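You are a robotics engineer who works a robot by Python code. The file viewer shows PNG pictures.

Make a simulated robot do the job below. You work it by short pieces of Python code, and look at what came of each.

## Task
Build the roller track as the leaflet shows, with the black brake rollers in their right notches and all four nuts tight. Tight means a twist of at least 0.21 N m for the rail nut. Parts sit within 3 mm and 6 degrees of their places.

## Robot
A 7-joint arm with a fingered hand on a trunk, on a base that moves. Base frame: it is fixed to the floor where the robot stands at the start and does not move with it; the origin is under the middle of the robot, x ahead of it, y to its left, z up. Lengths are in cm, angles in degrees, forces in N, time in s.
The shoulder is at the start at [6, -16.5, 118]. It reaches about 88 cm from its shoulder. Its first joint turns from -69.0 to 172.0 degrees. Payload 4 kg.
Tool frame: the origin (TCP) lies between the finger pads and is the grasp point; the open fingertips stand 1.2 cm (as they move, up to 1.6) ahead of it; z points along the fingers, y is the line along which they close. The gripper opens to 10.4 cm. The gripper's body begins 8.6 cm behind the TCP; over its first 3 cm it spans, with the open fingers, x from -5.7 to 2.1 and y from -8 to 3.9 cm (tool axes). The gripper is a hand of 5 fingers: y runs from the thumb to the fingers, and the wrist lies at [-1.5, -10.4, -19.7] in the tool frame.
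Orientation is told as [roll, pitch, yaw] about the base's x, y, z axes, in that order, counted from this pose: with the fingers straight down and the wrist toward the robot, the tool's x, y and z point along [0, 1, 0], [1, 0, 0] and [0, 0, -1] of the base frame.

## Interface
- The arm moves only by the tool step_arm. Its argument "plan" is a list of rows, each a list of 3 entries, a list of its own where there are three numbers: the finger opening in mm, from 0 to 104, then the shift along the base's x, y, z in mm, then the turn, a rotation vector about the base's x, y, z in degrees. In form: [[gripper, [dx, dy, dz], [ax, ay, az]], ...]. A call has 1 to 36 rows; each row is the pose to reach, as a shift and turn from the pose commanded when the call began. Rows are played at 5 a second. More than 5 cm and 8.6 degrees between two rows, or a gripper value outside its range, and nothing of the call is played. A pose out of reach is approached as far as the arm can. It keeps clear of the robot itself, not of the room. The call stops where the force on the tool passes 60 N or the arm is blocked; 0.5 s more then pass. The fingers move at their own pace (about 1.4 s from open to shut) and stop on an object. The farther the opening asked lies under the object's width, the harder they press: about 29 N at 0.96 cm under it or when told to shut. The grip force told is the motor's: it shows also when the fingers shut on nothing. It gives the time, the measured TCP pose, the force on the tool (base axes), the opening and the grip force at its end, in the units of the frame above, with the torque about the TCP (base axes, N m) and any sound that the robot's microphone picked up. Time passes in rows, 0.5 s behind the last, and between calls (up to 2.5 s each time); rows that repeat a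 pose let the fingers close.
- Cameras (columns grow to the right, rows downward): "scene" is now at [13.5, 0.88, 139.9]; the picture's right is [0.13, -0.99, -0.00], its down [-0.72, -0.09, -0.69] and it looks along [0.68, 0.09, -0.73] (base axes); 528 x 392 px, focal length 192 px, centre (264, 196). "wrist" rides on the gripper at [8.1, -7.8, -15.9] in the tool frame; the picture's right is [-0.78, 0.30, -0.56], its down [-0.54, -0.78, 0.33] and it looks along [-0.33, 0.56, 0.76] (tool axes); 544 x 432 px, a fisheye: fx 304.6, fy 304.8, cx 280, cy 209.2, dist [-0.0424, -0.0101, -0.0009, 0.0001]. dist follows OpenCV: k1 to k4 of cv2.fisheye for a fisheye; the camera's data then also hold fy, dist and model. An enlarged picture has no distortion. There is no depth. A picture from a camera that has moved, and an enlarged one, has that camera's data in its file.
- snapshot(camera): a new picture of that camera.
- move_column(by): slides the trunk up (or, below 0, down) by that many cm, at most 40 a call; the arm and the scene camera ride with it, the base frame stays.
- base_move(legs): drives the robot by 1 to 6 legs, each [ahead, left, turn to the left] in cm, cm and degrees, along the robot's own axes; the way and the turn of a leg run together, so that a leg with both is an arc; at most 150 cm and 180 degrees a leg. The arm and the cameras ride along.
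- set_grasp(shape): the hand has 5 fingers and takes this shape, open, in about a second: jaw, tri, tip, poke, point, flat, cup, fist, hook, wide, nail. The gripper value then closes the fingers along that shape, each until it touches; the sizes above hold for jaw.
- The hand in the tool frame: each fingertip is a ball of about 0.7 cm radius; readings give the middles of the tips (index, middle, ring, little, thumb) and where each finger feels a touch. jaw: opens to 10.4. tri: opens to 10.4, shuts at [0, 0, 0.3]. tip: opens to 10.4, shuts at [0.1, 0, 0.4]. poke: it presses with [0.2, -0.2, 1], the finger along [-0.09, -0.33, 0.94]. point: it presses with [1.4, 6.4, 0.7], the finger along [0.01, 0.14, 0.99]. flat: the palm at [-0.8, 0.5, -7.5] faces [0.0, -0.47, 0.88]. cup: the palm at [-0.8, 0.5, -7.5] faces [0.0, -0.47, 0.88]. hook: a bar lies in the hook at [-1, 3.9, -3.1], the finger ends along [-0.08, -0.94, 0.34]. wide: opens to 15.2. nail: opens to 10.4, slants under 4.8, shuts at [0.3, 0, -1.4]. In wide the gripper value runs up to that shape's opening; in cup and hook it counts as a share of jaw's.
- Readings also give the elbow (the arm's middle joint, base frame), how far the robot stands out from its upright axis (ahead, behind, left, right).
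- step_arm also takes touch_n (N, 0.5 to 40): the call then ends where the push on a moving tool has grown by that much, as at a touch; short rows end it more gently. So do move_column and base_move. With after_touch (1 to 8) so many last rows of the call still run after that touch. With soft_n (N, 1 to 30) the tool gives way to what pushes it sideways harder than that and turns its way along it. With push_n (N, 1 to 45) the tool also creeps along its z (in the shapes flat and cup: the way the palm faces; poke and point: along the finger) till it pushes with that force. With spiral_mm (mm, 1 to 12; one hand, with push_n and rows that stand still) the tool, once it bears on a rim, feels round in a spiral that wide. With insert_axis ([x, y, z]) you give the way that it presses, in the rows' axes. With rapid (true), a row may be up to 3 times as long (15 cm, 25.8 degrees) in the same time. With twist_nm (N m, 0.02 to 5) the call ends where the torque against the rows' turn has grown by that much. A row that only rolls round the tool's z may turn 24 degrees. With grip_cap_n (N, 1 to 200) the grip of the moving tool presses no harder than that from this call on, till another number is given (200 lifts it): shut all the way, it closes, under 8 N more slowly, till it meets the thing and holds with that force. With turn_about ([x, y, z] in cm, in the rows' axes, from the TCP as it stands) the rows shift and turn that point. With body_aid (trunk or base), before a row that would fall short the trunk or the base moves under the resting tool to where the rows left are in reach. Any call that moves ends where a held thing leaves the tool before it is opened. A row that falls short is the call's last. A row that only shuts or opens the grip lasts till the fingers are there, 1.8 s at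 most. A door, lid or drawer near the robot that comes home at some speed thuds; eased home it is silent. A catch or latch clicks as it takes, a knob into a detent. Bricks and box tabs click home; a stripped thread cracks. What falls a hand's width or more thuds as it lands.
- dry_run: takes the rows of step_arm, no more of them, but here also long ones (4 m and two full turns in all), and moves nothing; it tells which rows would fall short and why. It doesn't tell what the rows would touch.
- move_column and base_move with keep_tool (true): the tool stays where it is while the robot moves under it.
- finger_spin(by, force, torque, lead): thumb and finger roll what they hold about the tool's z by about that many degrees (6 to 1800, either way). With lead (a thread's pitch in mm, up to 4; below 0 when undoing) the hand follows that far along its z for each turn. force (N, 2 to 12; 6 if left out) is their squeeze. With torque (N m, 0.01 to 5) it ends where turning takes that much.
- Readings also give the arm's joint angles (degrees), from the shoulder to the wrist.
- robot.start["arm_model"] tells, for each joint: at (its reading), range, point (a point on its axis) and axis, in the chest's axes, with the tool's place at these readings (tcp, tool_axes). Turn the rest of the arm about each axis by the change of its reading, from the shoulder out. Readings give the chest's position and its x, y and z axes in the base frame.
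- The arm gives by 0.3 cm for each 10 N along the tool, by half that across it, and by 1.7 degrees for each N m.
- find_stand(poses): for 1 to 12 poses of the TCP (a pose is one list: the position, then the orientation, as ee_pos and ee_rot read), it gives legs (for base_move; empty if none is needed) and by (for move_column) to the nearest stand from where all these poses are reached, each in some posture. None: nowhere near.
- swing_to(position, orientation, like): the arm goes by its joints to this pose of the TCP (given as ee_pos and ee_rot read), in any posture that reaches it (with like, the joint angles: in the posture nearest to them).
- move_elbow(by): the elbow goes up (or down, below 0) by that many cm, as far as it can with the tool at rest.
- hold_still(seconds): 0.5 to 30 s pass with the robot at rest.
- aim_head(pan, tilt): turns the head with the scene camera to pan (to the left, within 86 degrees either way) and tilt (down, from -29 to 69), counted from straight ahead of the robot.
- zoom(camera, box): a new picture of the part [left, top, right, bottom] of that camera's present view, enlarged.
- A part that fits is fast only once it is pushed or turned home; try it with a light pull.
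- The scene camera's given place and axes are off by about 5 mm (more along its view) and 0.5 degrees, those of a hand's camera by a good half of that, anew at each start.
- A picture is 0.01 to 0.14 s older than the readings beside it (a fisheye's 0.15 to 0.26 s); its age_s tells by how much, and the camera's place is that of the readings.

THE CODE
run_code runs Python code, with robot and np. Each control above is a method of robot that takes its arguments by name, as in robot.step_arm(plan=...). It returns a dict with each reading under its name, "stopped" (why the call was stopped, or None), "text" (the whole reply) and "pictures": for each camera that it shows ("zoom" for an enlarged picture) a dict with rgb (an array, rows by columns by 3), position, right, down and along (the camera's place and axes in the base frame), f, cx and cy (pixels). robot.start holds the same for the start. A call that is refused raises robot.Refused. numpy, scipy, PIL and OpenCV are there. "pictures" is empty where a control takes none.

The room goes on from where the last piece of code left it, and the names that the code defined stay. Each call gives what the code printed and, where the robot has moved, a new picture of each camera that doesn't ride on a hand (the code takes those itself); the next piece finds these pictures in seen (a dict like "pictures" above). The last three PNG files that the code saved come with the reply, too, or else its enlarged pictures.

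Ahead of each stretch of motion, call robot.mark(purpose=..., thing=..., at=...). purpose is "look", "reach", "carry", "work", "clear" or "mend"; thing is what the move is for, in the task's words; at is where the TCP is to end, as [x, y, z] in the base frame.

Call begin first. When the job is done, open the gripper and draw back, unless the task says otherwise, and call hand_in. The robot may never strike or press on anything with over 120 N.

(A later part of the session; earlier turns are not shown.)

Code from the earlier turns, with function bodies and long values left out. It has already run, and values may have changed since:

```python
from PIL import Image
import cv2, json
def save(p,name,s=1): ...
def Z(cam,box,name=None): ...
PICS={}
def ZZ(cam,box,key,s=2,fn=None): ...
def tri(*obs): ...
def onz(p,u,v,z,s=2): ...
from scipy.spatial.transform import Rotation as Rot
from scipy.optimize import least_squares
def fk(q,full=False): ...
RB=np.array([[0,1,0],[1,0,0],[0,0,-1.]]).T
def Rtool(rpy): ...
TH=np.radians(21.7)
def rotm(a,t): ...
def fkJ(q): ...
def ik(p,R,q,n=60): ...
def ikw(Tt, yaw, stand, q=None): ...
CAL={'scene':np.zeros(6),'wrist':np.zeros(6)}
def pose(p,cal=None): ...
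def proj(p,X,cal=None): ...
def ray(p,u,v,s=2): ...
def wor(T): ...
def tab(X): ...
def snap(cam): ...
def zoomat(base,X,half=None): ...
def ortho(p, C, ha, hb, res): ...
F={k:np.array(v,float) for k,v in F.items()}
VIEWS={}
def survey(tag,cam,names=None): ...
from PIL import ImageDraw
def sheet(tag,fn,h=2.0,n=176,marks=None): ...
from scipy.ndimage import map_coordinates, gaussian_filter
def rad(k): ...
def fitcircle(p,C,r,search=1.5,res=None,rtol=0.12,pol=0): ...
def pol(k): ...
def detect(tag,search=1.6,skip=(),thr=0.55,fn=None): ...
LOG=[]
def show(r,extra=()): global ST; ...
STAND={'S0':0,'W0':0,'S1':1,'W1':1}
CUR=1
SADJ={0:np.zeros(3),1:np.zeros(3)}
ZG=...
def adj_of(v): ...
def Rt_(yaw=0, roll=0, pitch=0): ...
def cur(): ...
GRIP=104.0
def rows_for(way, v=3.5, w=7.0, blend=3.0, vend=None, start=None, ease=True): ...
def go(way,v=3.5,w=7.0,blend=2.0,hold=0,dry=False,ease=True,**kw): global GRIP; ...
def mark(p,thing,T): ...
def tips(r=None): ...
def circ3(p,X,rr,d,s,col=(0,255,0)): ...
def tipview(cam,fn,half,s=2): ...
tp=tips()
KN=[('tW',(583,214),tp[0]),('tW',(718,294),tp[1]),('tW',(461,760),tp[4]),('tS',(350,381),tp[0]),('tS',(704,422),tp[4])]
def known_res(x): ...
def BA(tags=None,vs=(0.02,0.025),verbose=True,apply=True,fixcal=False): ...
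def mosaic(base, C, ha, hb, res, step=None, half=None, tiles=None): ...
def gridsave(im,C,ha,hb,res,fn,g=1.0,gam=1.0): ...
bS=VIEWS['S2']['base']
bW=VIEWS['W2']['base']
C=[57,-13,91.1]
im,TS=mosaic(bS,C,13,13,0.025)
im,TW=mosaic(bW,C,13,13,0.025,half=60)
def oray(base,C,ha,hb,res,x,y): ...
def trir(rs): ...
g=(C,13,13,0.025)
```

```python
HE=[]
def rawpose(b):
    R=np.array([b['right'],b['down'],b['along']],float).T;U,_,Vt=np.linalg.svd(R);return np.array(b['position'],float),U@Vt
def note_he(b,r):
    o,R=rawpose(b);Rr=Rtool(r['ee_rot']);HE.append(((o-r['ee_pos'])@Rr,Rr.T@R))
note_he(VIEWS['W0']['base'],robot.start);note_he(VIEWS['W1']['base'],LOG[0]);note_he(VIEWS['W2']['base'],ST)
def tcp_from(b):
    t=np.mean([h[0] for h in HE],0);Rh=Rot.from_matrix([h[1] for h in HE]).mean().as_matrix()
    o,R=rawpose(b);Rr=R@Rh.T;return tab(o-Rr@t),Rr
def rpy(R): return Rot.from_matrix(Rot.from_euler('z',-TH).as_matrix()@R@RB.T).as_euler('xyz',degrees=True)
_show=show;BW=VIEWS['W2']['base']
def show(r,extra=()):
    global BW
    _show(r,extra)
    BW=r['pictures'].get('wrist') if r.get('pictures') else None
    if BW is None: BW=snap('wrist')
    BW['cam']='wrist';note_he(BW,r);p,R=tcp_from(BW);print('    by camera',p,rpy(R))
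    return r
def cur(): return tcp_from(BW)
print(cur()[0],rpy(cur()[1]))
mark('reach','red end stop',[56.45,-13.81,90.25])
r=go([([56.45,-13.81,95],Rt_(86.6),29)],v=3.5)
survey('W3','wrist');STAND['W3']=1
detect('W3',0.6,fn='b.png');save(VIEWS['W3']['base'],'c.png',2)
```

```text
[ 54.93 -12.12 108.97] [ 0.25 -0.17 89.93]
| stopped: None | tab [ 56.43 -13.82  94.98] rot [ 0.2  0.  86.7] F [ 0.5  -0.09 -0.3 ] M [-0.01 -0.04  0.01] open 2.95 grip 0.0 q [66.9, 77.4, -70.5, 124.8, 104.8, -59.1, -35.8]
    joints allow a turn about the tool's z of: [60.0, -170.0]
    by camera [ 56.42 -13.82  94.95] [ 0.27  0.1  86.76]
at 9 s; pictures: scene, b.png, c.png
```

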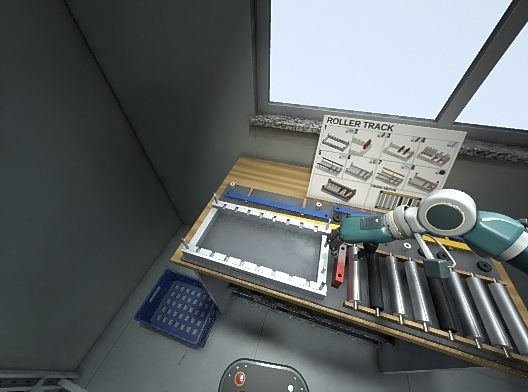

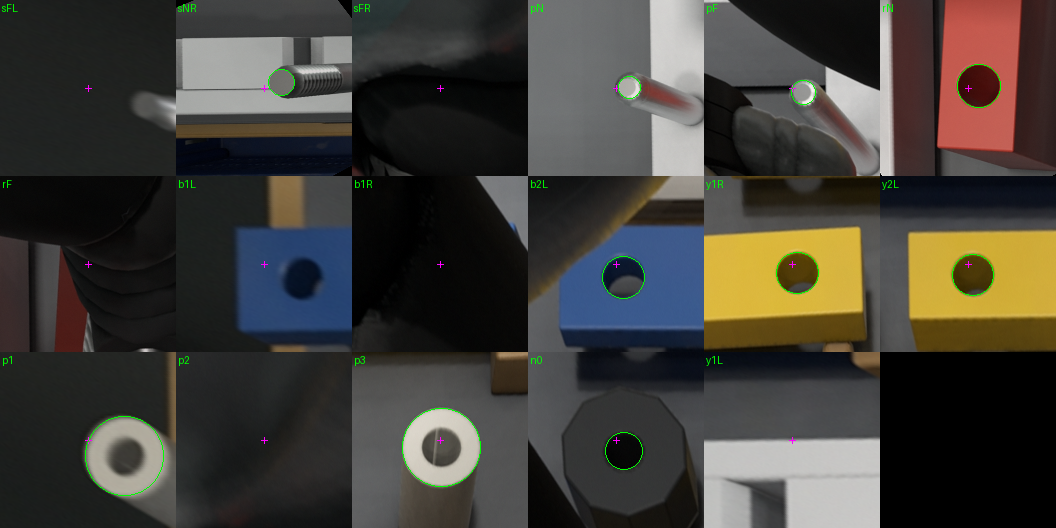

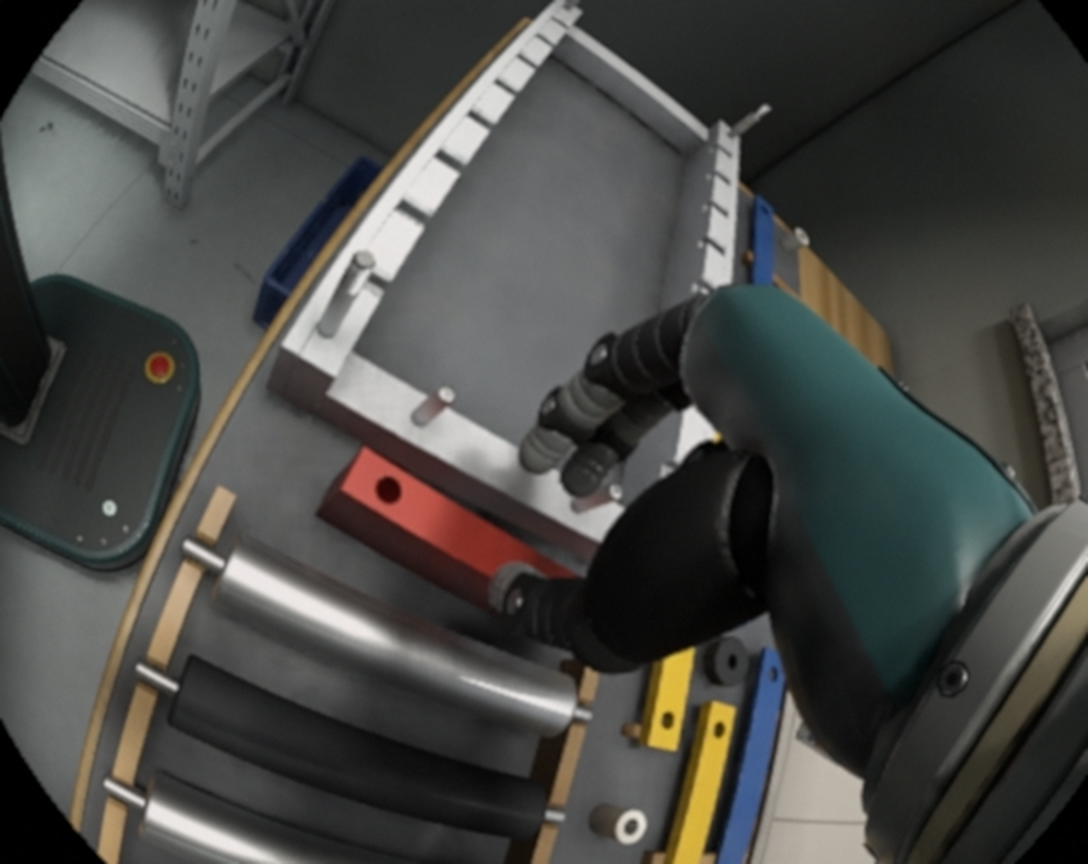

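```python
VIEWS['W3']['obs'].pop('p1',None)
survey('S3','scene',['sNL','sFL','sNR','sFR','pN','pF','rN','b1L','b1R','p1','p2','b2R','y2R','n3']);STAND['S3']=1
detect('S3',0.6,fn='a.png')
s=BA(verbose=2)
PICS['tW2']=tipview('wrist','b.png',75);PICS['tS2']=tipview('scene','c.png',44);tp2=tips()
```

```text
cost 191.2 n 512 132
scene [ 0.74 -0.7  -0.49  0.32 -0.4  -0.25] +- [0.11 0.07 0.11 0.03 0.11 0.12]
wrist [ 0.13  0.39  0.56 -0.14  0.02 -0.31] +- [0.05 0.08 0.09 0.09 0.06 0.12]
stands [-0.13 -0.27 -0.03] +- [0.08 0.07 0.03]
S0 rms 0.005 worst p3 0.009 view adj [ 0.    0.01 -0.01  0.   -0.   -0.02]
W0 rms 0.008 worst pF 0.021 view adj [-0.01 -0.01  0.01 -0.01  0.    0.01]
S1 rms 0.006 worst pF 0.016 view adj [ 0.    0.01 -0.03 -0.    0.01  0.02]
W1 rms 0.006 worst p2 0.01 view adj [ 0.03 -0.01 -0.04  0.04  0.04 -0.04]
W2 rms 0.008 worst sNR 0.016 view adj [-0.03  0.09  0.1  -0.01 -0.05 -0.03]
S2 rms 0.005 worst pF 0.012 view adj [-0.   -0.01  0.01 -0.   -0.    0.  ]
W3 rms 0.006 worst pN 0.01 view adj [ 0.01 -0.04 -0.02 -0.01  0.    0.09]
S3 rms 0.179 worst pF 0.621 view adj [ 0.   -0.01  0.02  0.    0.    0.  ]
tips [0.12 0.13 0.12 0.05 0.1 ]
b1L [73.44 28.27 87.46] +- [0.09 0.06 0.1 ]
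b1R [73.87 -9.07 87.46] +- [0.05 0.04 0.09]
b2L [ 78.48 -12.79  87.46] +- [0.06 0.05 0.09]
b2R [ 78.27 -50.13  87.46] +- [0.15 0.09 0.1 ]
n0 [ 74.37 -12.96  87.49] +- [0.06 0.04 0.09]
n1 [ 69.15 -38.4   87.49] +- [0.12 0.07 0.1 ]
n2 [ 69.21 -43.45  87.48] +- [0.13 0.07 0.1 ]
n3 [ 69.32 -53.54  87.49] +- [0.16 0.09 0.1 ]
p1 [78.22 28.33 88.28] +- [0.1  0.07 0.1 ]
p2 [77.68 -6.02 88.28] +- [0.05 0.05 0.09]
p3 [ 69.   -23.26  88.28] +- [0.08 0.04 0.09]
p4 [ 69.11 -33.36  88.28] +- [0.1  0.06 0.1 ]
pF [60.79 -9.64 91.84] +- [0.04 0.03 0.09]
pN [52.71 -9.72 91.82] +- [0.05 0.05 0.09]
rF [ 60.42 -14.2   90.89] +- [0.05 0.04 0.09]
rN [ 52.36 -13.73  90.89] +- [0.06 0.05 0.09]
sFL [65.39 28.2  95.59] +- [0.09 0.05 0.09]
sFR [65.82 -9.17 95.58] +- [0.05 0.03 0.09]
sNL [47.23 28.   95.58] +- [0.09 0.07 0.09]
sNR [47.64 -9.37 95.57] +- [0.05 0.06 0.09]
y1R [ 69.98 -17.38  87.84] +- [0.06 0.04 0.09]
y2L [ 73.98 -17.15  87.84] +- [0.07 0.04 0.09]
y2R [ 74.41 -54.53  87.84] +- [0.16 0.09 0.1 ]
at 9 s; pictures: a.png, b.png, c.png
```

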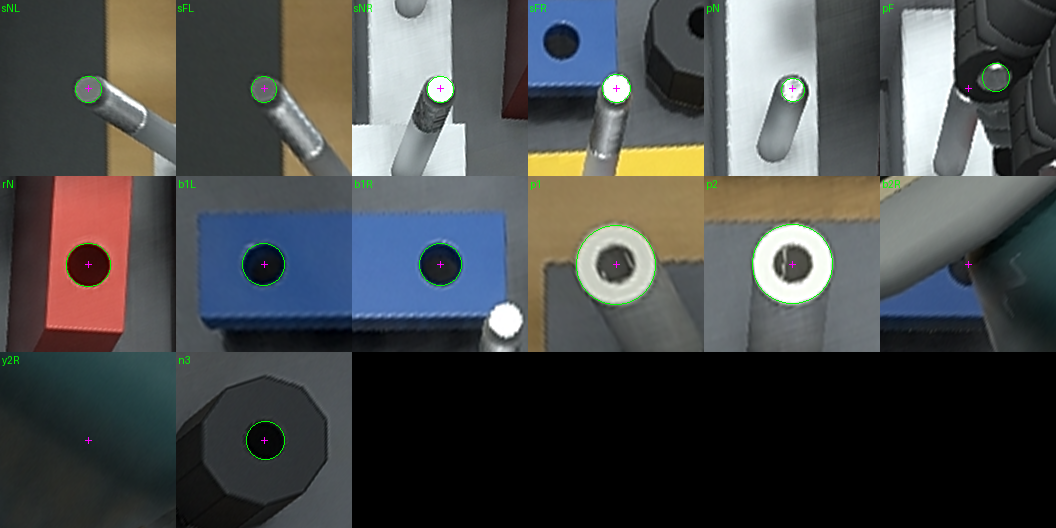

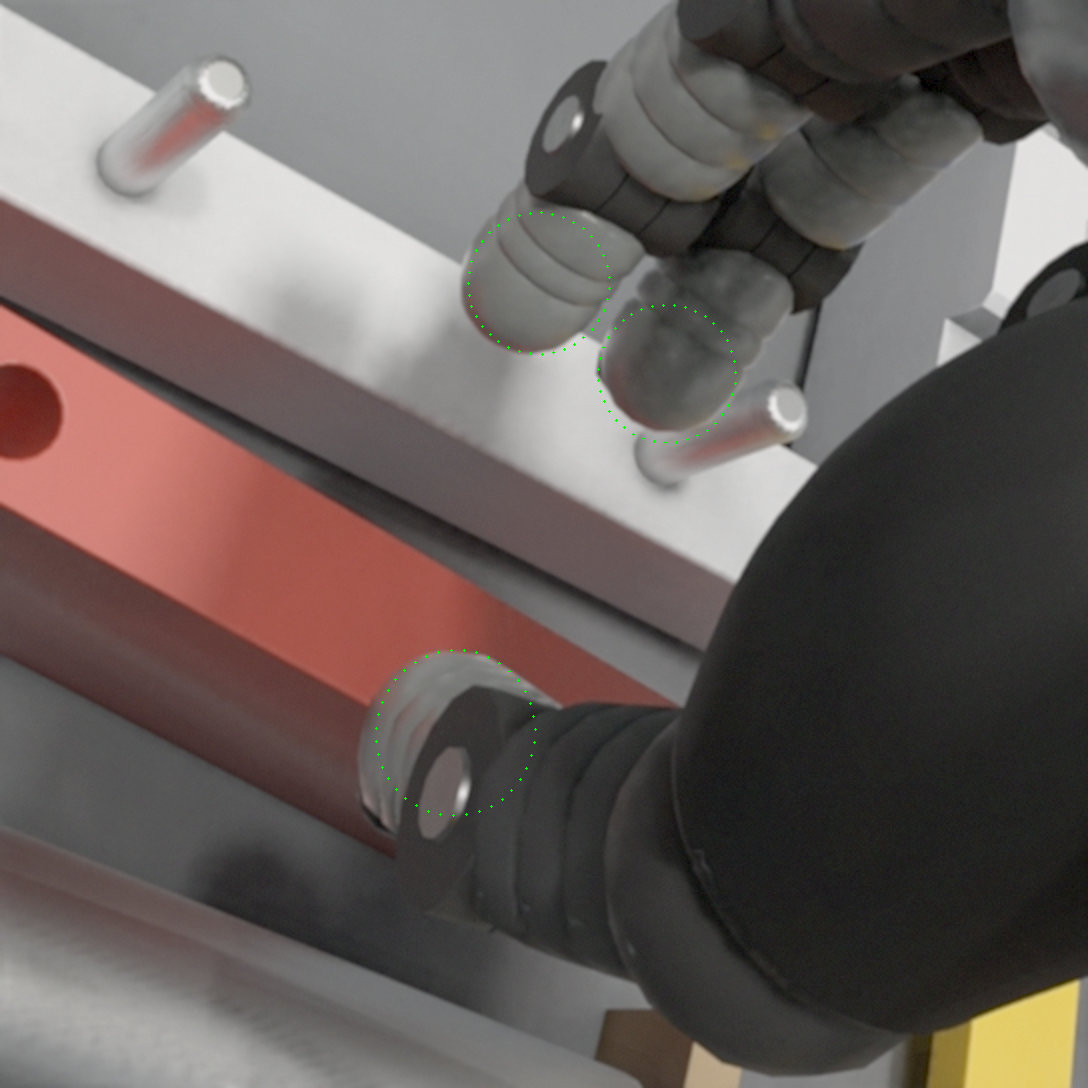

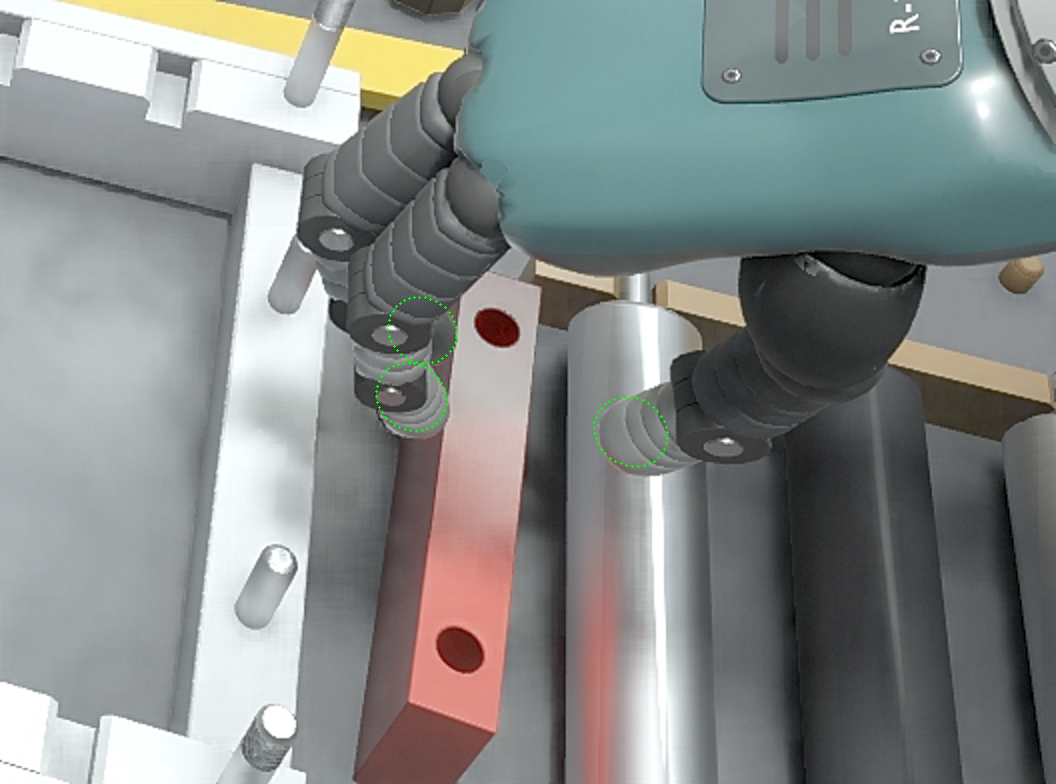

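```python
VIEWS['S3']['obs'].pop('pF',None)
DIST=[('sNL','sNR',37.0),('sFL','sFR',37.0),('sNL','sFL',18.0),('sNR','sFR',18.0),('pN','pF',8.0)]
def BA(tags=None,vs=(0.06,0.04),verbose=True,apply=True,fixcal=False):
    tags=tags or [t for t in VIEWS if VIEWS[t].get('obs')]
    ks=sorted({k for t in tags for k in VIEWS[t]['obs']})
    sts=sorted({STAND[t] for t in tags}-{CUR})
    x0=np.r_[CAL['scene'],CAL['wrist'],np.concatenate([F[k] for k in ks]),np.concatenate([SADJ[s] for s in sts]+[[]]),np.zeros(6*len(tags))]
    o1=12+3*len(ks);o2=o1+3*len(sts);ki={k:i for i,k in enumerate(ks)}
    D=[]
    for t in tags:
        V=VIEWS[t];o,R=rawpose(V['base'])
        idx=[ki[k] for k in V['obs']]
        d=np.array([[(V['obs'][k][0]-V['tiles'][k]['cx'])/V['tiles'][k]['f'],(V['obs'][k][1]-V['tiles'][k]['cy'])/V['tiles'][k]['f'],1] for k in V['obs']]);d/=np.linalg.norm(d,axis=1)[:,None]
        D.append((o,R,idx,d))
    Rt=Rot.from_euler('z',TH).as_matrix()
    SG=np.array([[0.02]*3+[0.025]*3 if VIEWS[t]['cam']=='scene' else [vs[0]]*3+[vs[1]]*3 for t in tags])
    def res(x,detail=False):
        P=x[12:o1].reshape(-1,3);Pw=P@Rt.T;out=[];det={}
        for j,t in enumerate(tags):
            o,R,idx,d=D[j];sc=VIEWS[t]['cam']=='scene';c=(x[:6] if sc else x[6:12])+x[o2+6*j:o2+6*j+6]
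            o=o+R@c[:3];R=R@Rot.from_rotvec(np.radians(c[3:])).as_matrix()
            if STAND[t]!=CUR:
                i=sts.index(STAND[t]);dR,dt=adj_of(x[o1+3*i:o1+3*i+3]);o=dR@o+dt;R=dR@R
            v=Pw[idx]-o;dw=d@R.T;e=v-dw*(v*dw).sum(1)[:,None]
            det[t]=e;sig=0.005+np.linalg.norm(v,axis=1)[:,None]*(0.00015 if sc else 0.0001)
            out.append((e/sig).ravel())
        if detail:return det
        if fixcal: out.append((x[:12]-x0[:12])/0.001)
        out+= [known_res(x),x[:3]/0.6,x[3:6]/0.5,x[6:9]/[0.3,0.3,0.5],x[9:12]/0.3,(x[o2:].reshape(-1,6)/SG).ravel(),(P-x0[12:o1].reshape(-1,3)).ravel()/20]
        out.append(np.array([(np.linalg.norm(P[ki[a]]-P[ki[b]])-d)/0.02 for a,b,d in DIST if a in ki and b in ki]))
        for g,l in ZG.items():
            z=[P[ki[k],2] for k in l if k in ki]
            if len(z)>1:out.append((np.array(z)-np.mean(z))/0.015)
        return np.concatenate(out)
    s=least_squares(res,x0,loss='soft_l1',f_scale=2.0);x=s.x
    cov=np.linalg.inv(s.jac.T@s.jac);sd=np.sqrt(np.diag(cov))
    if apply:
        CAL['scene']=x[:6].copy();CAL['wrist']=x[6:12].copy()
        for k in ks:F[k]=x[12+3*ki[k]:15+3*ki[k]].copy()
        for i,st in enumerate(sts):
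            SADJ[st]=x[o1+3*i:o1+3*i+3].copy()
        for t in VIEWS:
            if t in STAND and STAND[t] in sts:
                for p in list(VIEWS[t]['tiles'].values())+[VIEWS[t]['base']]:p['adj']=adj_of(SADJ[STAND[t]])
    if verbose:
        print('cost',round(s.cost,1),'n',len(s.fun),len(x));print('scene',x[:6],'+-',sd[:6]);print('wrist',x[6:12],'+-',sd[6:12]);print('stands',x[o1:o2],'+-',sd[o1:o2])
        det=res(x,True)
        for j,t in enumerate(tags):
            e=np.linalg.norm(det[t],axis=1);print(t,'rms',round(float(np.sqrt((e**2).mean())),3),'worst',list(VIEWS[t]['obs'])[e.argmax()],round(float(e.max()),3),'view adj',x[o2+6*j:o2+6*j+6])
        print('tips',np.linalg.norm(known_res(x).reshape(-1,3),axis=1)*0.1)
        if verbose>1:
            for k in ks:print(k,F[k],'+-',sd[12+3*ki[k]:15+3*ki[k]])
    return s
KN+=[('tW2',(530,283),tp2[0]),('tW2',(667,362),tp2[1]),('tS2',(412,402),tp2[0]),('tS2',(636,434),tp2[4])]
s=BA(verbose=2)
```

```text
cost 35.5 n 526 132
scene [ 0.86 -0.68  0.02  0.31 -0.36 -0.19] +- [0.1  0.06 0.1  0.03 0.12 0.12]
wrist [ 0.15  0.46  0.94 -0.19  0.05 -0.26] +- [0.04 0.07 0.1  0.1  0.07 0.13]
stands [ 0.06 -0.02 -0.01] +- [0.07 0.07 0.03]
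S0 rms 0.005 worst p3 0.009 view adj [-0.    0.01  0.    0.   -0.   -0.02]
W0 rms 0.005 worst pF 0.012 view adj [-0.01 -0.    0.07 -0.02 -0.01  0.02]
S1 rms 0.005 worst sNR 0.009 view adj [ 0.    0.01 -0.03 -0.    0.01  0.01]
W1 rms 0.004 worst p2 0.006 view adj [ 0.04  0.01  0.    0.05  0.02 -0.05]
W2 rms 0.006 worst pN 0.012 view adj [-0.08  0.05  0.06  0.01 -0.02 -0.04]
S2 rms 0.004 worst p2 0.007 view adj [-0.01 -0.01  0.01  0.   -0.01  0.  ]
W3 rms 0.007 worst pN 0.012 view adj [ 0.05 -0.18 -0.17 -0.02  0.01  0.08]
S3 rms 0.005 worst pN 0.013 view adj [ 0.   -0.01  0.02  0.   -0.   -0.  ]
tips [0.04 0.11 0.11 0.06 0.02 0.07 0.07 0.03 0.06]
b1L [73.37 27.92 87.59] +- [0.11 0.06 0.1 ]
b1R [73.75 -9.05 87.59] +- [0.07 0.06 0.1 ]
b2L [ 78.3  -12.73  87.59] +- [0.07 0.07 0.1 ]
b2R [ 78.04 -49.69  87.59] +- [0.15 0.08 0.1 ]
n0 [ 74.23 -12.9   87.62] +- [0.07 0.06 0.1 ]
n1 [ 69.04 -38.07  87.62] +- [0.12 0.06 0.1 ]
n2 [ 69.09 -43.07  87.62] +- [0.14 0.06 0.1 ]
n3 [ 69.19 -53.06  87.62] +- [0.16 0.07 0.1 ]
p1 [78.1  27.97 88.41] +- [0.11 0.07 0.1 ]
p2 [77.52 -6.03 88.41] +- [0.07 0.07 0.1 ]
p3 [ 68.89 -23.08  88.41] +- [0.09 0.05 0.1 ]
p4 [ 68.99 -33.08  88.41] +- [0.11 0.06 0.1 ]
pF [60.8  -9.59 91.92] +- [0.06 0.04 0.09]
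pN [52.8  -9.67 91.91] +- [0.06 0.04 0.09]
rF [ 60.42 -14.11  90.99] +- [0.07 0.04 0.1 ]
rN [ 52.44 -13.64  90.99] +- [0.07 0.04 0.09]
sFL [65.41 27.86 95.63] +- [0.11 0.05 0.1 ]
sFR [65.78 -9.14 95.63] +- [0.06 0.04 0.1 ]
sNL [47.42 27.69 95.63] +- [0.11 0.05 0.1 ]
sNR [47.78 -9.32 95.62] +- [0.06 0.05 0.09]
y1R [ 69.88 -17.26  87.97] +- [0.08 0.05 0.1 ]
y2L [ 73.83 -17.05  87.98] +- [0.08 0.06 0.1 ]
y2R [ 74.21 -54.03  87.98] +- [0.17 0.08 0.1 ]
at 9 s; pictures: none, as the robot has not moved
```

```python
DELTA=np.zeros(3);DROT=np.eye(3)
def cur():
    p,R=tcp_from(BW);return p+DELTA,DROT@R
def fitview(V,prior=None,sp=0.2,sr=0.08):
    o,R=pose(V['base']);ks=list(V['obs']);P=wor(np.array([F[k] for k in ks]))
    d=np.array([[(V['obs'][k][0]-V['tiles'][k]['cx'])/V['tiles'][k]['f'],(V['obs'][k][1]-V['tiles'][k]['cy'])/V['tiles'][k]['f'],1] for k in ks]);d/=np.linalg.norm(d,axis=1)[:,None]
    pr=np.zeros(3) if prior is None else prior
    def res(x):
        v=P-(o+wor(x[:3]));dw=d@(Rot.from_rotvec(np.radians(x[3:])).as_matrix()@R).T;e=v-dw*(v*dw).sum(1)[:,None]
        return np.r_[(e/0.015).ravel(),(x[:3]-pr)/sp,x[3:]/sr]
    s=least_squares(res,np.zeros(6),loss='cauchy',f_scale=2.5);sd=np.sqrt(np.diag(np.linalg.inv(s.jac.T@s.jac)))
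    e=np.linalg.norm(s.fun[:-6].reshape(-1,3),axis=1)*0.015
    return s.x,sd,dict(zip(ks,np.round(e,2).tolist()))
NV=[10]
def locate(names=None,fn=None,tag=None,apply=True,search=0.6):
    global DELTA,DROT
    if tag is None:
        NV[0]+=1;tag='L%d'%NV[0];survey(tag,'wrist',names);detect(tag,search,fn=fn)
    V=VIEWS[tag];x,sd,e=fitview(V,DELTA)
    if tag not in STAND: LV[tag]=VIEWS.pop(tag)
    o,R=pose(V['base']);p,Rr=tcp_from(V['base']);dR=Rot.from_rotvec(np.radians(x[3:])).as_matrix()
    dl=x[:3]+tab(dR@(wor(p)-o)-(wor(p)-o))
    print('locate',tag,'delta',dl,'rot',x[3:],'sd',sd[:3],e)
    if apply: DELTA=dl;DROT=dR;V['fix']=(dR,o+wor(x[:3])-dR@o)
    return V
LV={}
V=locate(tag='W3');print(cur()[0],rpy(cur()[1]))
cS=(F['rF']+F['rN'])/2;d=F['rF']-F['rN'];yS=np.degrees(np.arctan2(d[1],d[0]));print(cS,yS)
r=go([([cS[0],cS[1]+0.05,90.15],Rt_(90+yS),29)],v=2,touch_n=6)
save(BW,'c.png',2)
```

```text
locate W3 delta [-0.1   0.06  0.22] rot [-0.01  0.03 -0.07] sd [0.02 0.03 0.03] {'sNR': 0.01, 'pN': 0.01, 'pF': 0.01, 'rN': 0.01, 'b2L': 0.0, 'y1R': 0.01, 'y2L': 0.0, 'p3': 0.01, 'n0': 0.0}
[ 56.32 -13.76  95.17] [ 0.3   0.09 86.69]
[ 56.43 -13.88  90.99] -3.3881902474069987
| stopped: None | tab [ 56.61 -13.82  89.89] rot [ 0.  -0.2 86.9] F [ 0.69  0.91 -0.2 ] M [0.04 0.   0.  ] open 2.95 grip 0.1 q [61.1, 76.3, -73.5, 123.0, 100.3, -52.9, -39.1]
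    joints allow a turn about the tool's z of: [80.0, -170.0]
    by camera [ 56.62 -13.78  89.94] [-0.01 -0.14 86.81]
at 12 s; pictures: scene, c.png
```

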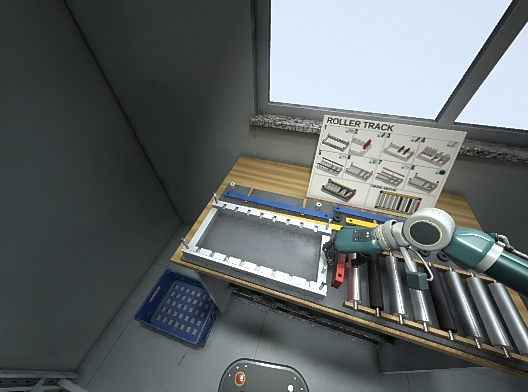

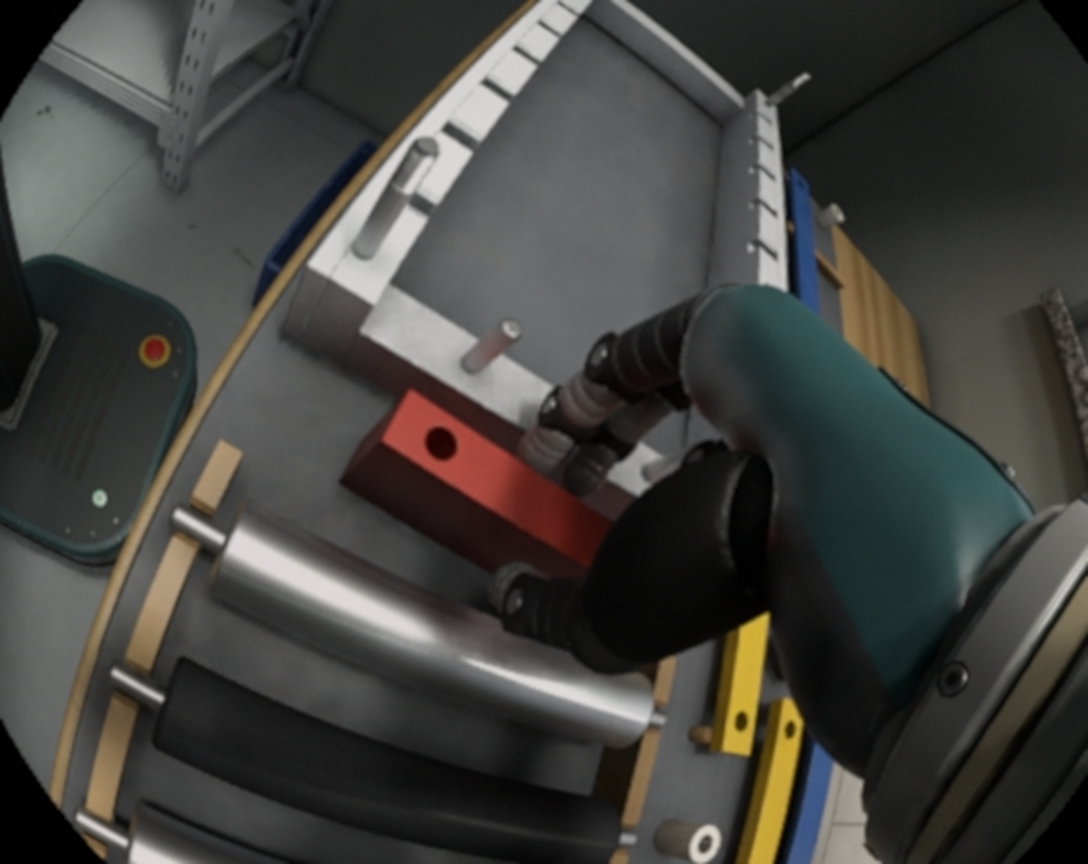

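```python
def grip(g,n=1,**kw):
    global GRIP
    r=robot.step_arm(plan=[[g,[0,0,0],[0,0,0]]]*n,**kw);GRIP=g;return show(r,('fingertips',))
r=grip(5,2,grip_cap_n=18)
print(r['text'])
V=locate(['sNR','pN','pF','rN','b2L','y1R','y2L','p3','n0'],fn='b.png');save(BW,'c.png',2)
```

```text
| stopped: None | tab [ 56.62 -13.8   89.93] rot [-0.1 -0.3 86.9] F [ 0.05  0.95 -0.2 ] M [ 0.02  0.02 -0.04] open 0.93 grip 14.9 q [61.1, 76.4, -73.5, 123.0, 100.3, -52.9, -39.1]
    mean force: [-0.1, 0.12, 0.25]
    fingertips: [[0.91, 1.12, 0.47], [-0.78, 1.34, 0.43], [-2.46, -0.8, -6.25], [-3.61, -0.71, -6.8], [0.04, -1.5, 0.32]]
    touch: [[0.9, 0.77, 0.48], [-0.77, 0.86, 0.43], -, -, [0.02, -0.92, 0.28]]
    joints allow a turn about the tool's z of: [80.0, -170.0]
    by camera [ 56.62 -13.76  89.97] [-0.07 -0.21 86.81]
clock: 13.0
ee_pos: [57.71, 8.11, 89.93]
ee_rot: [-0.1, -0.3, 108.6]
wrist_force: [-0.3, 0.9, -0.2]
mean force: [-0.1, 0.12, 0.25]
moment: [0.01, 0.03, -0.04]
opening: 0.93
finger_force: 14.9
shape: tri
fingertips: [[0.91, 1.12, 0.47], [-0.78, 1.34, 0.43], [-2.46, -0.8, -6.25], [-3.61, -0.71, -6.8], [0.04, -1.5, 0.32]]
touch: [[0.9, 0.77, 0.48], [-0.77, 0.86, 0.43], -, -, [0.02, -0.92, 0.28]]
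joint angles: [61.1, 76.4, -73.5, 123.0, 100.3, -52.9, -39.1]
elbow: [53.55, -31.81, 113.76]
joints allow a turn about the tool's z of: [80.0, -170.0]
trunk travel left (down, up): [-67.5, 23.5]
robot x, y, heading: [15.27, 2.04, 31.7]
stands out: [46.0, 24.0, 24.0, 56.6]
chest position: [15.48, 1.92, 117.98]
chest axes: [[0.8505, 0.526, -0.0017], [-0.526, 0.8505, 0.0033], [0.0032, -0.0019, 1.0]]
head pan, tilt: [7.4, 46.6]
locate L11 delta [-0.04 -0.04 -0.05] rot [-0.03 -0.07 -0.06] sd [0.02 0.04 0.02] {'sNR': 0.01, 'pN': 0.02, 'rN': 0.06, 'y1R': 0.0, 'y2L': 0.0, 'p3': 0.01}
at 13 s; pictures: scene, b.png, c.png
```

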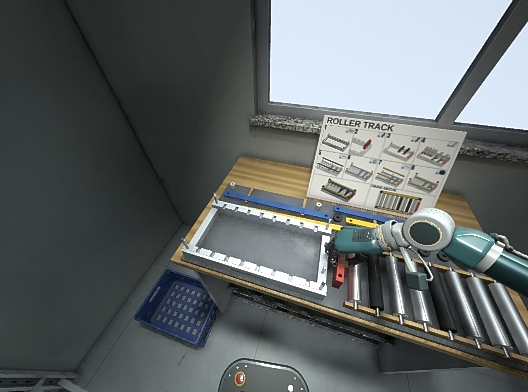

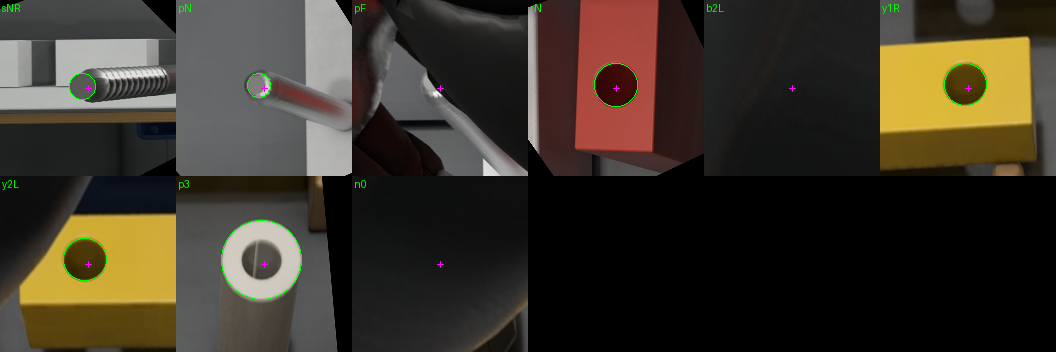

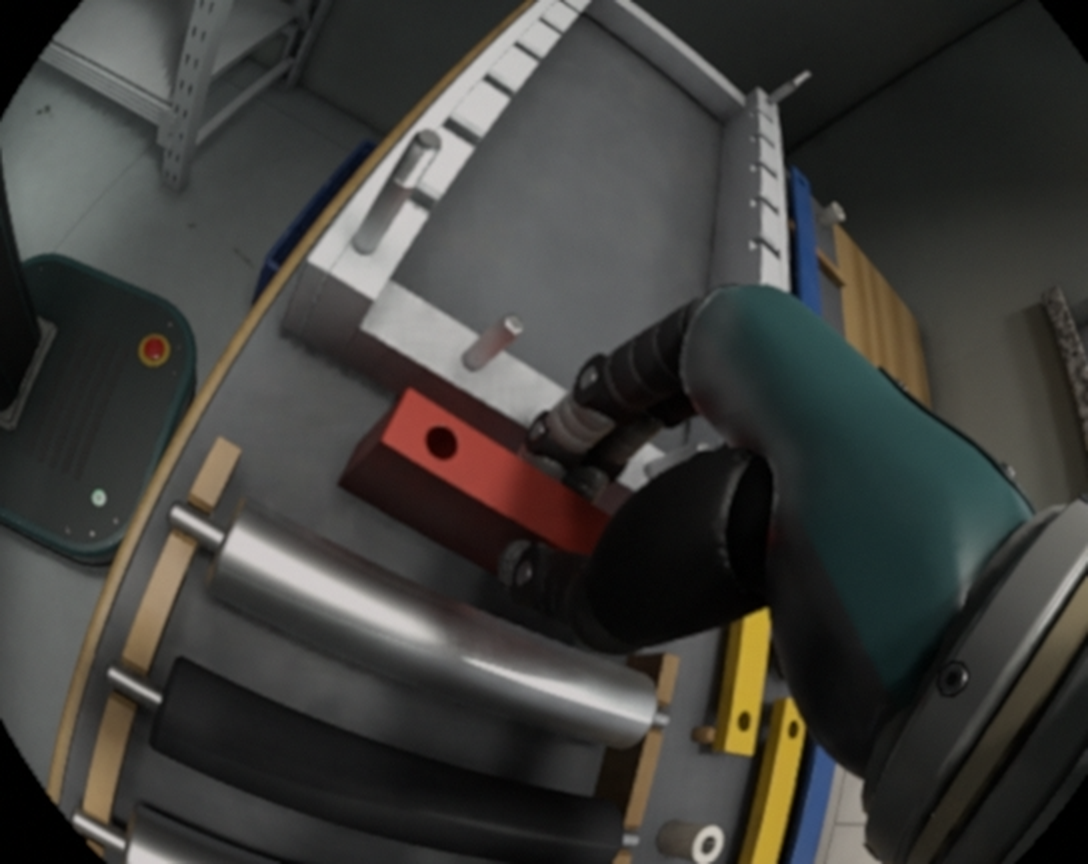

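```python
def Tm(p,R):
    T=np.eye(4);T[:3,:3]=R;T[:3,3]=p;return T
RT=Rot.from_euler('z',TH).as_matrix()
def curT():
    p,R=cur();return Tm(p,RT.T@R)      # tool pose in table axes
def Rz(d): return Rot.from_euler('z',d,degrees=True).as_matrix()
def wp(T,g=None,v=None):
    return (T[:3,3],RT@T[:3,:3],g) if v is None else (T[:3,3],RT@T[:3,:3],g,v)
def up(T,dz):
    T=T.copy();T[2,3]+=dz;return T
# stop's frame: origin in the middle of its underside
Tstop=Tm([56.47,-13.92,90.99-4.65],Rz(yS))
G=np.linalg.inv(curT())@Tstop
dp=F['pF']-F['pN'];yF=np.degrees(np.arctan2(dp[1],dp[0]));cP=(F['pF']+F['pN'])/2
Tgoal=Tm([cP[0],cP[1],92.5],Rz(yF))@np.linalg.inv(G)
print(Tgoal[:3,3],rpy(RT@Tgoal[:3,:3]))
mark('carry','red end stop',Tgoal[:3,3]-[0,0,3.2])
r=go([wp(up(curT(),6.3)),wp(Tgoal)],v=2.2,blend=2,hold=1)
V=locate(['sNR','sFR','pN','pF','b2L','y1R','y2L','p3','n0','b1R'],fn='b.png');save(BW,'c.png',2)
print(BW['age_s'])
```

```text
[56.9  -9.5  96.08] [-0.13 -0.16 90.75]
| stopped: None | tab [56.8  -9.49 96.17] rot [-0.7  0.1 90.7] F [-0.13  0.48 -0.7 ] M [ 0.01  0.01 -0.01] open 1.06 grip 16.3 q [68.0, 69.1, -69.1, 124.1, 101.2, -61.8, -31.3]
    touch: [[0.76, 0.78, 0.39], [-0.93, 0.79, 0.39], -, -, [-0.01, -1.04, 0.32]]
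    joints allow a turn about the tool's z of: [70.0, -170.0]
    by camera [56.95 -9.54 95.99] [-0.6   0.11 90.58]
locate L12 delta [-0.11  0.09  0.02] rot [-0.03  0.04 -0.02] sd [0.03 0.03 0.03] {'sNR': 0.0, 'b2L': 0.0, 'y1R': 0.01, 'y2L': 0.0, 'n0': 0.0, 'b1R': 0.01}
0.175
at 15 s; pictures: scene, b.png, c.png
```

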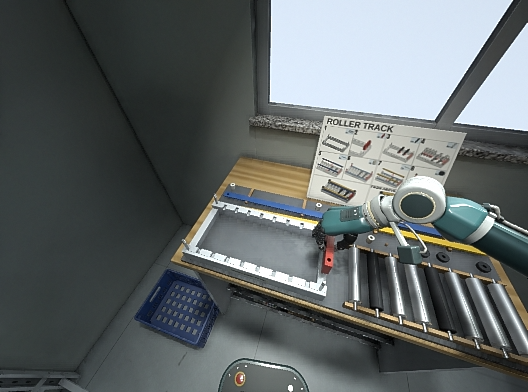

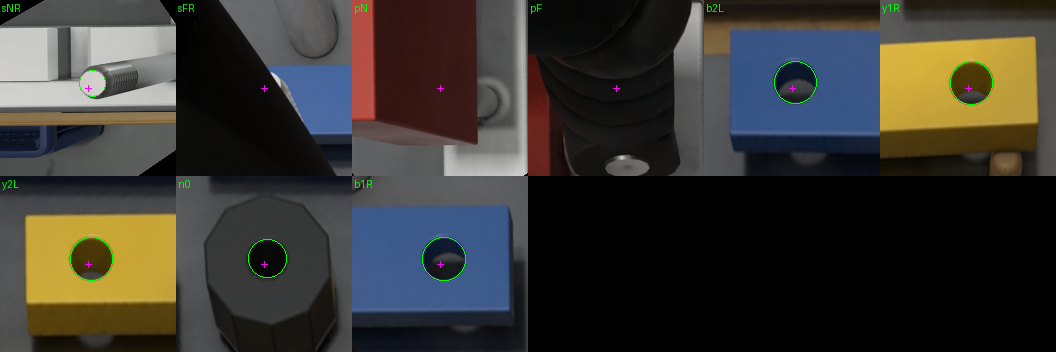

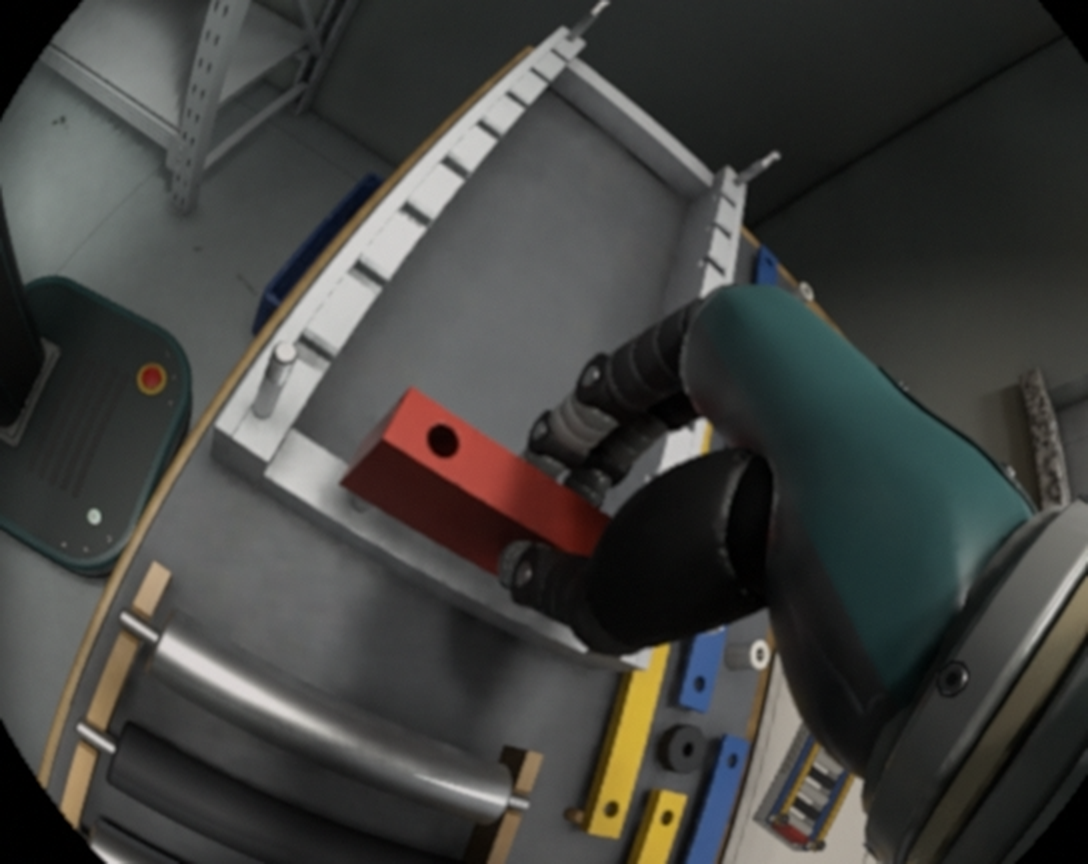

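```python
WFIX=None
def locW(names=None,fn=None,search=0.6):
    V=locate(names,fn,search=search);V['base']['adj']=V['fix'];return V
def locS(names=None,fn=None):
    NV[0]+=1;tag='L%d'%NV[0];survey(tag,'scene',names or ['sNL','sFL','sNR','sFR','b1L','b1R','p1','p2']);detect(tag,0.6,fn=fn)
    V=LV[tag]=VIEWS.pop(tag);x,sd,e=fitview(V,None,0.1,0.06);o,R=pose(V['base']);dR=Rot.from_rotvec(np.radians(x[3:])).as_matrix()
    V['fix']=(dR,o+wor(x[:3])-dR@o);V['base']['adj']=V['fix'];print('scene fix',x,e);return V
def shot(V,T,half=None):
    p=zoomat(V['base'],wor(T),half);p['adj']=V['fix'];return p
def box_model(lx,ly,z0,z1,holes=(),hr=0.5,step=0.15,xr=None):
    def m(cam):  # cam: camera position in object frame
        P=[];D=[];lo=np.array([-lx/2,-ly/2,z0]);hi=np.array([lx/2,ly/2,z1])
        for ax in range(3):
            o=[i for i in range(3) if i!=ax]
            for s0 in(0,1):
                for s1 in (0,1):
                    vis=[(cam[o[0]]>hi[o[0]]) if s0 else (cam[o[0]]<lo[o[0]]),(cam[o[1]]>hi[o[1]]) if s1 else (cam[o[1]]<lo[o[1]])]
                    if not any(vis):continue
                    for t in np.arange(lo[ax]+0.15,hi[ax]-0.1,step):
                        x=np.zeros(3);x[ax]=t;x[o[0]]=(hi if s0 else lo)[o[0]];x[o[1]]=(hi if s1 else lo)[o[1]];P.append(x);D.append(np.eye(3)[ax])
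        for h in holes:
            for t in np.linspace(0,2*np.pi,30,endpoint=False):
                P.append([h[0]+hr*np.cos(t),h[1]+hr*np.sin(t),z1]);D.append([-np.sin(t),np.cos(t),0])
        return np.array(P),np.array(D)
    return m
def edgefit(T0_,model,pics,wins=(0.25,0.12,0.06),prior=(0.5,0.5,0.5,3,3,3),fn=None,ming=2.0,mask=None,s=2):
    T=T0_.copy();x=np.zeros(6)
    def TT(x): return T0_@Tm(x[:3],Rot.from_rotvec(np.radians(x[3:])).as_matrix())
    ims=[gaussian_filter(np.asarray(p['rgb']).astype(np.float32),(0.9,0.9,0)) for p in pics]
    for win in wins:
        T=TT(x);M=[]
        for p,im in zip(pics,ims):
            o,R=pose(p);c=(np.linalg.inv(T)@np.r_[tab(o),1])[:3];P,D=model(c)
            Pw=wor(P@T[:3,:3].T+T[:3,3]);Dw=wor(D@T[:3,:3].T);uv=proj(p,Pw);t=proj(p,Pw+0.01*Dw)-uv;t/=np.linalg.norm(t,axis=1)[:,None];n=np.c_[-t[:,1],t[:,0]]
            sc=p['f']/((Pw-o)@R[:,2]);h,w=im.shape[:2];ok=(uv[:,0]>3)&(uv[:,0]<w-3)&(uv[:,1]>3)&(uv[:,1]<h-3)&(sc>0)
            if mask is not None: ok&=mask(p,Pw)
            P,uv,n,sc=P[ok],uv[ok],n[ok],sc[ok]
            if len(P)==0:M.append(None);continue
            ss=np.linspace(-1,1,41)[None]*np.maximum(win*sc,2.5)[:,None];xs=uv[:,0:1]+ss*n[:,0:1]-0.5;ys=uv[:,1:2]+ss*n[:,1:2]-0.5
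            pr=np.stack([map_coordinates(im[...,k],[ys,xs],order=1,mode='nearest') for k in range(3)],-1)
            g=np.linalg.norm(np.gradient(pr,axis=1),axis=-1)/(ss[:,1:2]-ss[:,0:1])
            j=g.argmax(1);mx=g.max(1);Wt=np.clip(g-0.7*mx[:,None],0,None)*(np.abs(np.arange(41)[None]-j[:,None])<9);sp=(Wt*ss).sum(1)/(Wt.sum(1)+1e-9)
            ok=(j>1)&(j<39)&(mx>ming)
            M.append((P[ok],(uv+sp[:,None]*n)[ok],n[ok],sc[ok]))
        def res(x):
            T=TT(x);out=[x/np.array(prior)]
            for p,m in zip(pics,M):
                if m is None:continue
                P,q,n,sc=m;out.append(((proj(p,wor(P@T[:3,:3].T+T[:3,3]))-q)*n).sum(1)/sc/0.03)
            return np.concatenate(out)
        sol=least_squares(res,x,loss='cauchy',f_scale=max(0.5,win*5));x=sol.x
    T=TT(x);sd=np.sqrt(np.diag(np.linalg.inv(sol.jac.T@sol.jac)))
    print('edgefit x',x,'sd',sd,'inl',int((np.abs(sol.fun[6:])<1).sum()),'/',len(sol.fun)-6)
    if fn:
        out=[]
        for p in pics:
            o,R=pose(p);c=(np.linalg.inv(T)@np.r_[tab(o),1])[:3];P,D=model(c);uv=proj(p,wor(P@T[:3,:3].T+T[:3,3]))
            I=Image.fromarray((255*(np.asarray(p['rgb'])/255.)**0.7).astype(np.uint8));I=I.resize((I.width*s,I.height*s),Image.BICUBIC);d=ImageDraw.Draw(I)
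            for u,v in uv*s:d.ellipse([u-1,v-1,u+0.5,v+0.5],fill=(0,255,0))
            out.append(I)
        cols=min(2,len(out));rows=(len(out)+cols-1)//cols;cw=544*s;S=Image.new('RGB',(cols*cw,rows*cw))
        for i,I in enumerate(out):S.paste(I,((i%cols)*cw,(i//cols)*cw))
        if S.width>1600:S=S.resize((1600,int(S.height*1600/S.width)),Image.LANCZOS)
        S.save(fn)
    return T
def desc(T): return np.r_[T[:3,3],Rot.from_matrix(T[:3,:3]).as_euler('xyz',degrees=True)]
V['base']['adj']=V['fix'];VW=V;VS=locS()
Ts=curT()@G
mS=box_model(11,1.8,0,4.62,[(-4,0),(4,0)])
pics=[shot(VW,Ts[:3,3]+[-2.5,0,3],85),shot(VS,Ts[:3,3]+[0,0,2],44)]
Ts2=edgefit(Ts,mS,pics,fn='a.png');print(desc(Ts),desc(Ts2))
for h,k in((-4,'pN'),(4,'pF')):print((Ts2@[h,0,0,1])[:3]-F[k])
```

```text
scene fix [ 0.06  0.03 -0.02 -0.    0.02  0.01] {'sNL': 0.0, 'sFL': 0.0, 'sNR': 0.0, 'b1L': 0.0, 'p1': 0.0, 'p2': 0.0}
edgefit x [ 0.08 -0.06  0.01 -1.02 -0.5  -0.22] sd [0.01 0.01 0.01 0.09 0.1  0.06] inl 432 / 548
[56.77 -9.6  92.43 -0.28 -0.42  0.42] [56.85 -9.65 92.44 -1.29 -0.93  0.21]
[0.05 0.   0.47]
[ 0.05 -0.05  0.59]
at 15 s; pictures: a.png
```

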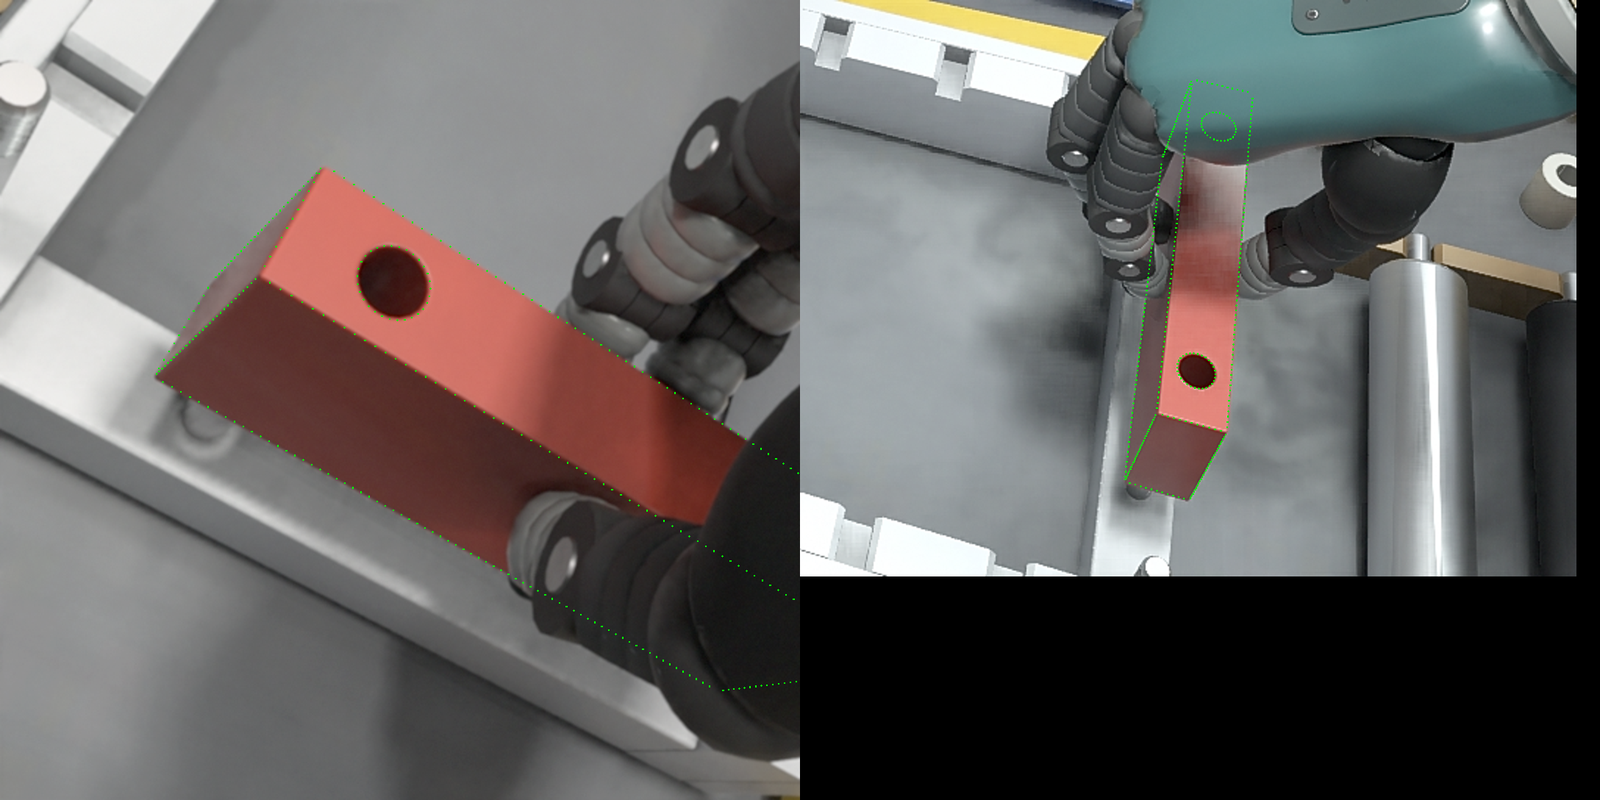

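```python
G=np.linalg.inv(curT())@Ts2;Gi=np.linalg.inv(G)
To=lambda z:Tm([cP[0],cP[1],z],Rz(yF))@Gi
r=go([wp(To(92.0),None,0.5),wp(To(88.9),None,0.5)],ease=False,touch_n=5)
print(desc(curT()@G));save(BW,'c.png',2)
```

```text
| stopped: stopped in row 8: the force on the tool changed by as much as was asked; the commanded pose now lies on the row's line, as far along as the tool got | tab [56.9  -9.49 92.9 ] rot [ 0.5 -1.3 91.1] F [-0.07  0.35 -0.2 ] M [ 0.01 -0.   -0.04] open 1.05 grip 17.2 q [63.7, 69.0, -70.4, 122.1, 100.8, -58.2, -35.5]
    touch: [[0.78, 0.74, 0.48], [-0.92, 0.82, 0.41], -, -, [-0.02, -1.08, 0.29]]
    joints allow a turn about the tool's z of: [160.0, -170.0]
    stopped in row 8: the force on the tool changed by as much as was asked; the commanded pose now lies on the row's line, as far along as the tool got
    by camera [56.93 -9.5  92.96] [ 0.55 -1.26 91.12]
[56.76 -9.53 89.41  0.07  0.23  0.75]
at 17 s; pictures: scene, c.png
```

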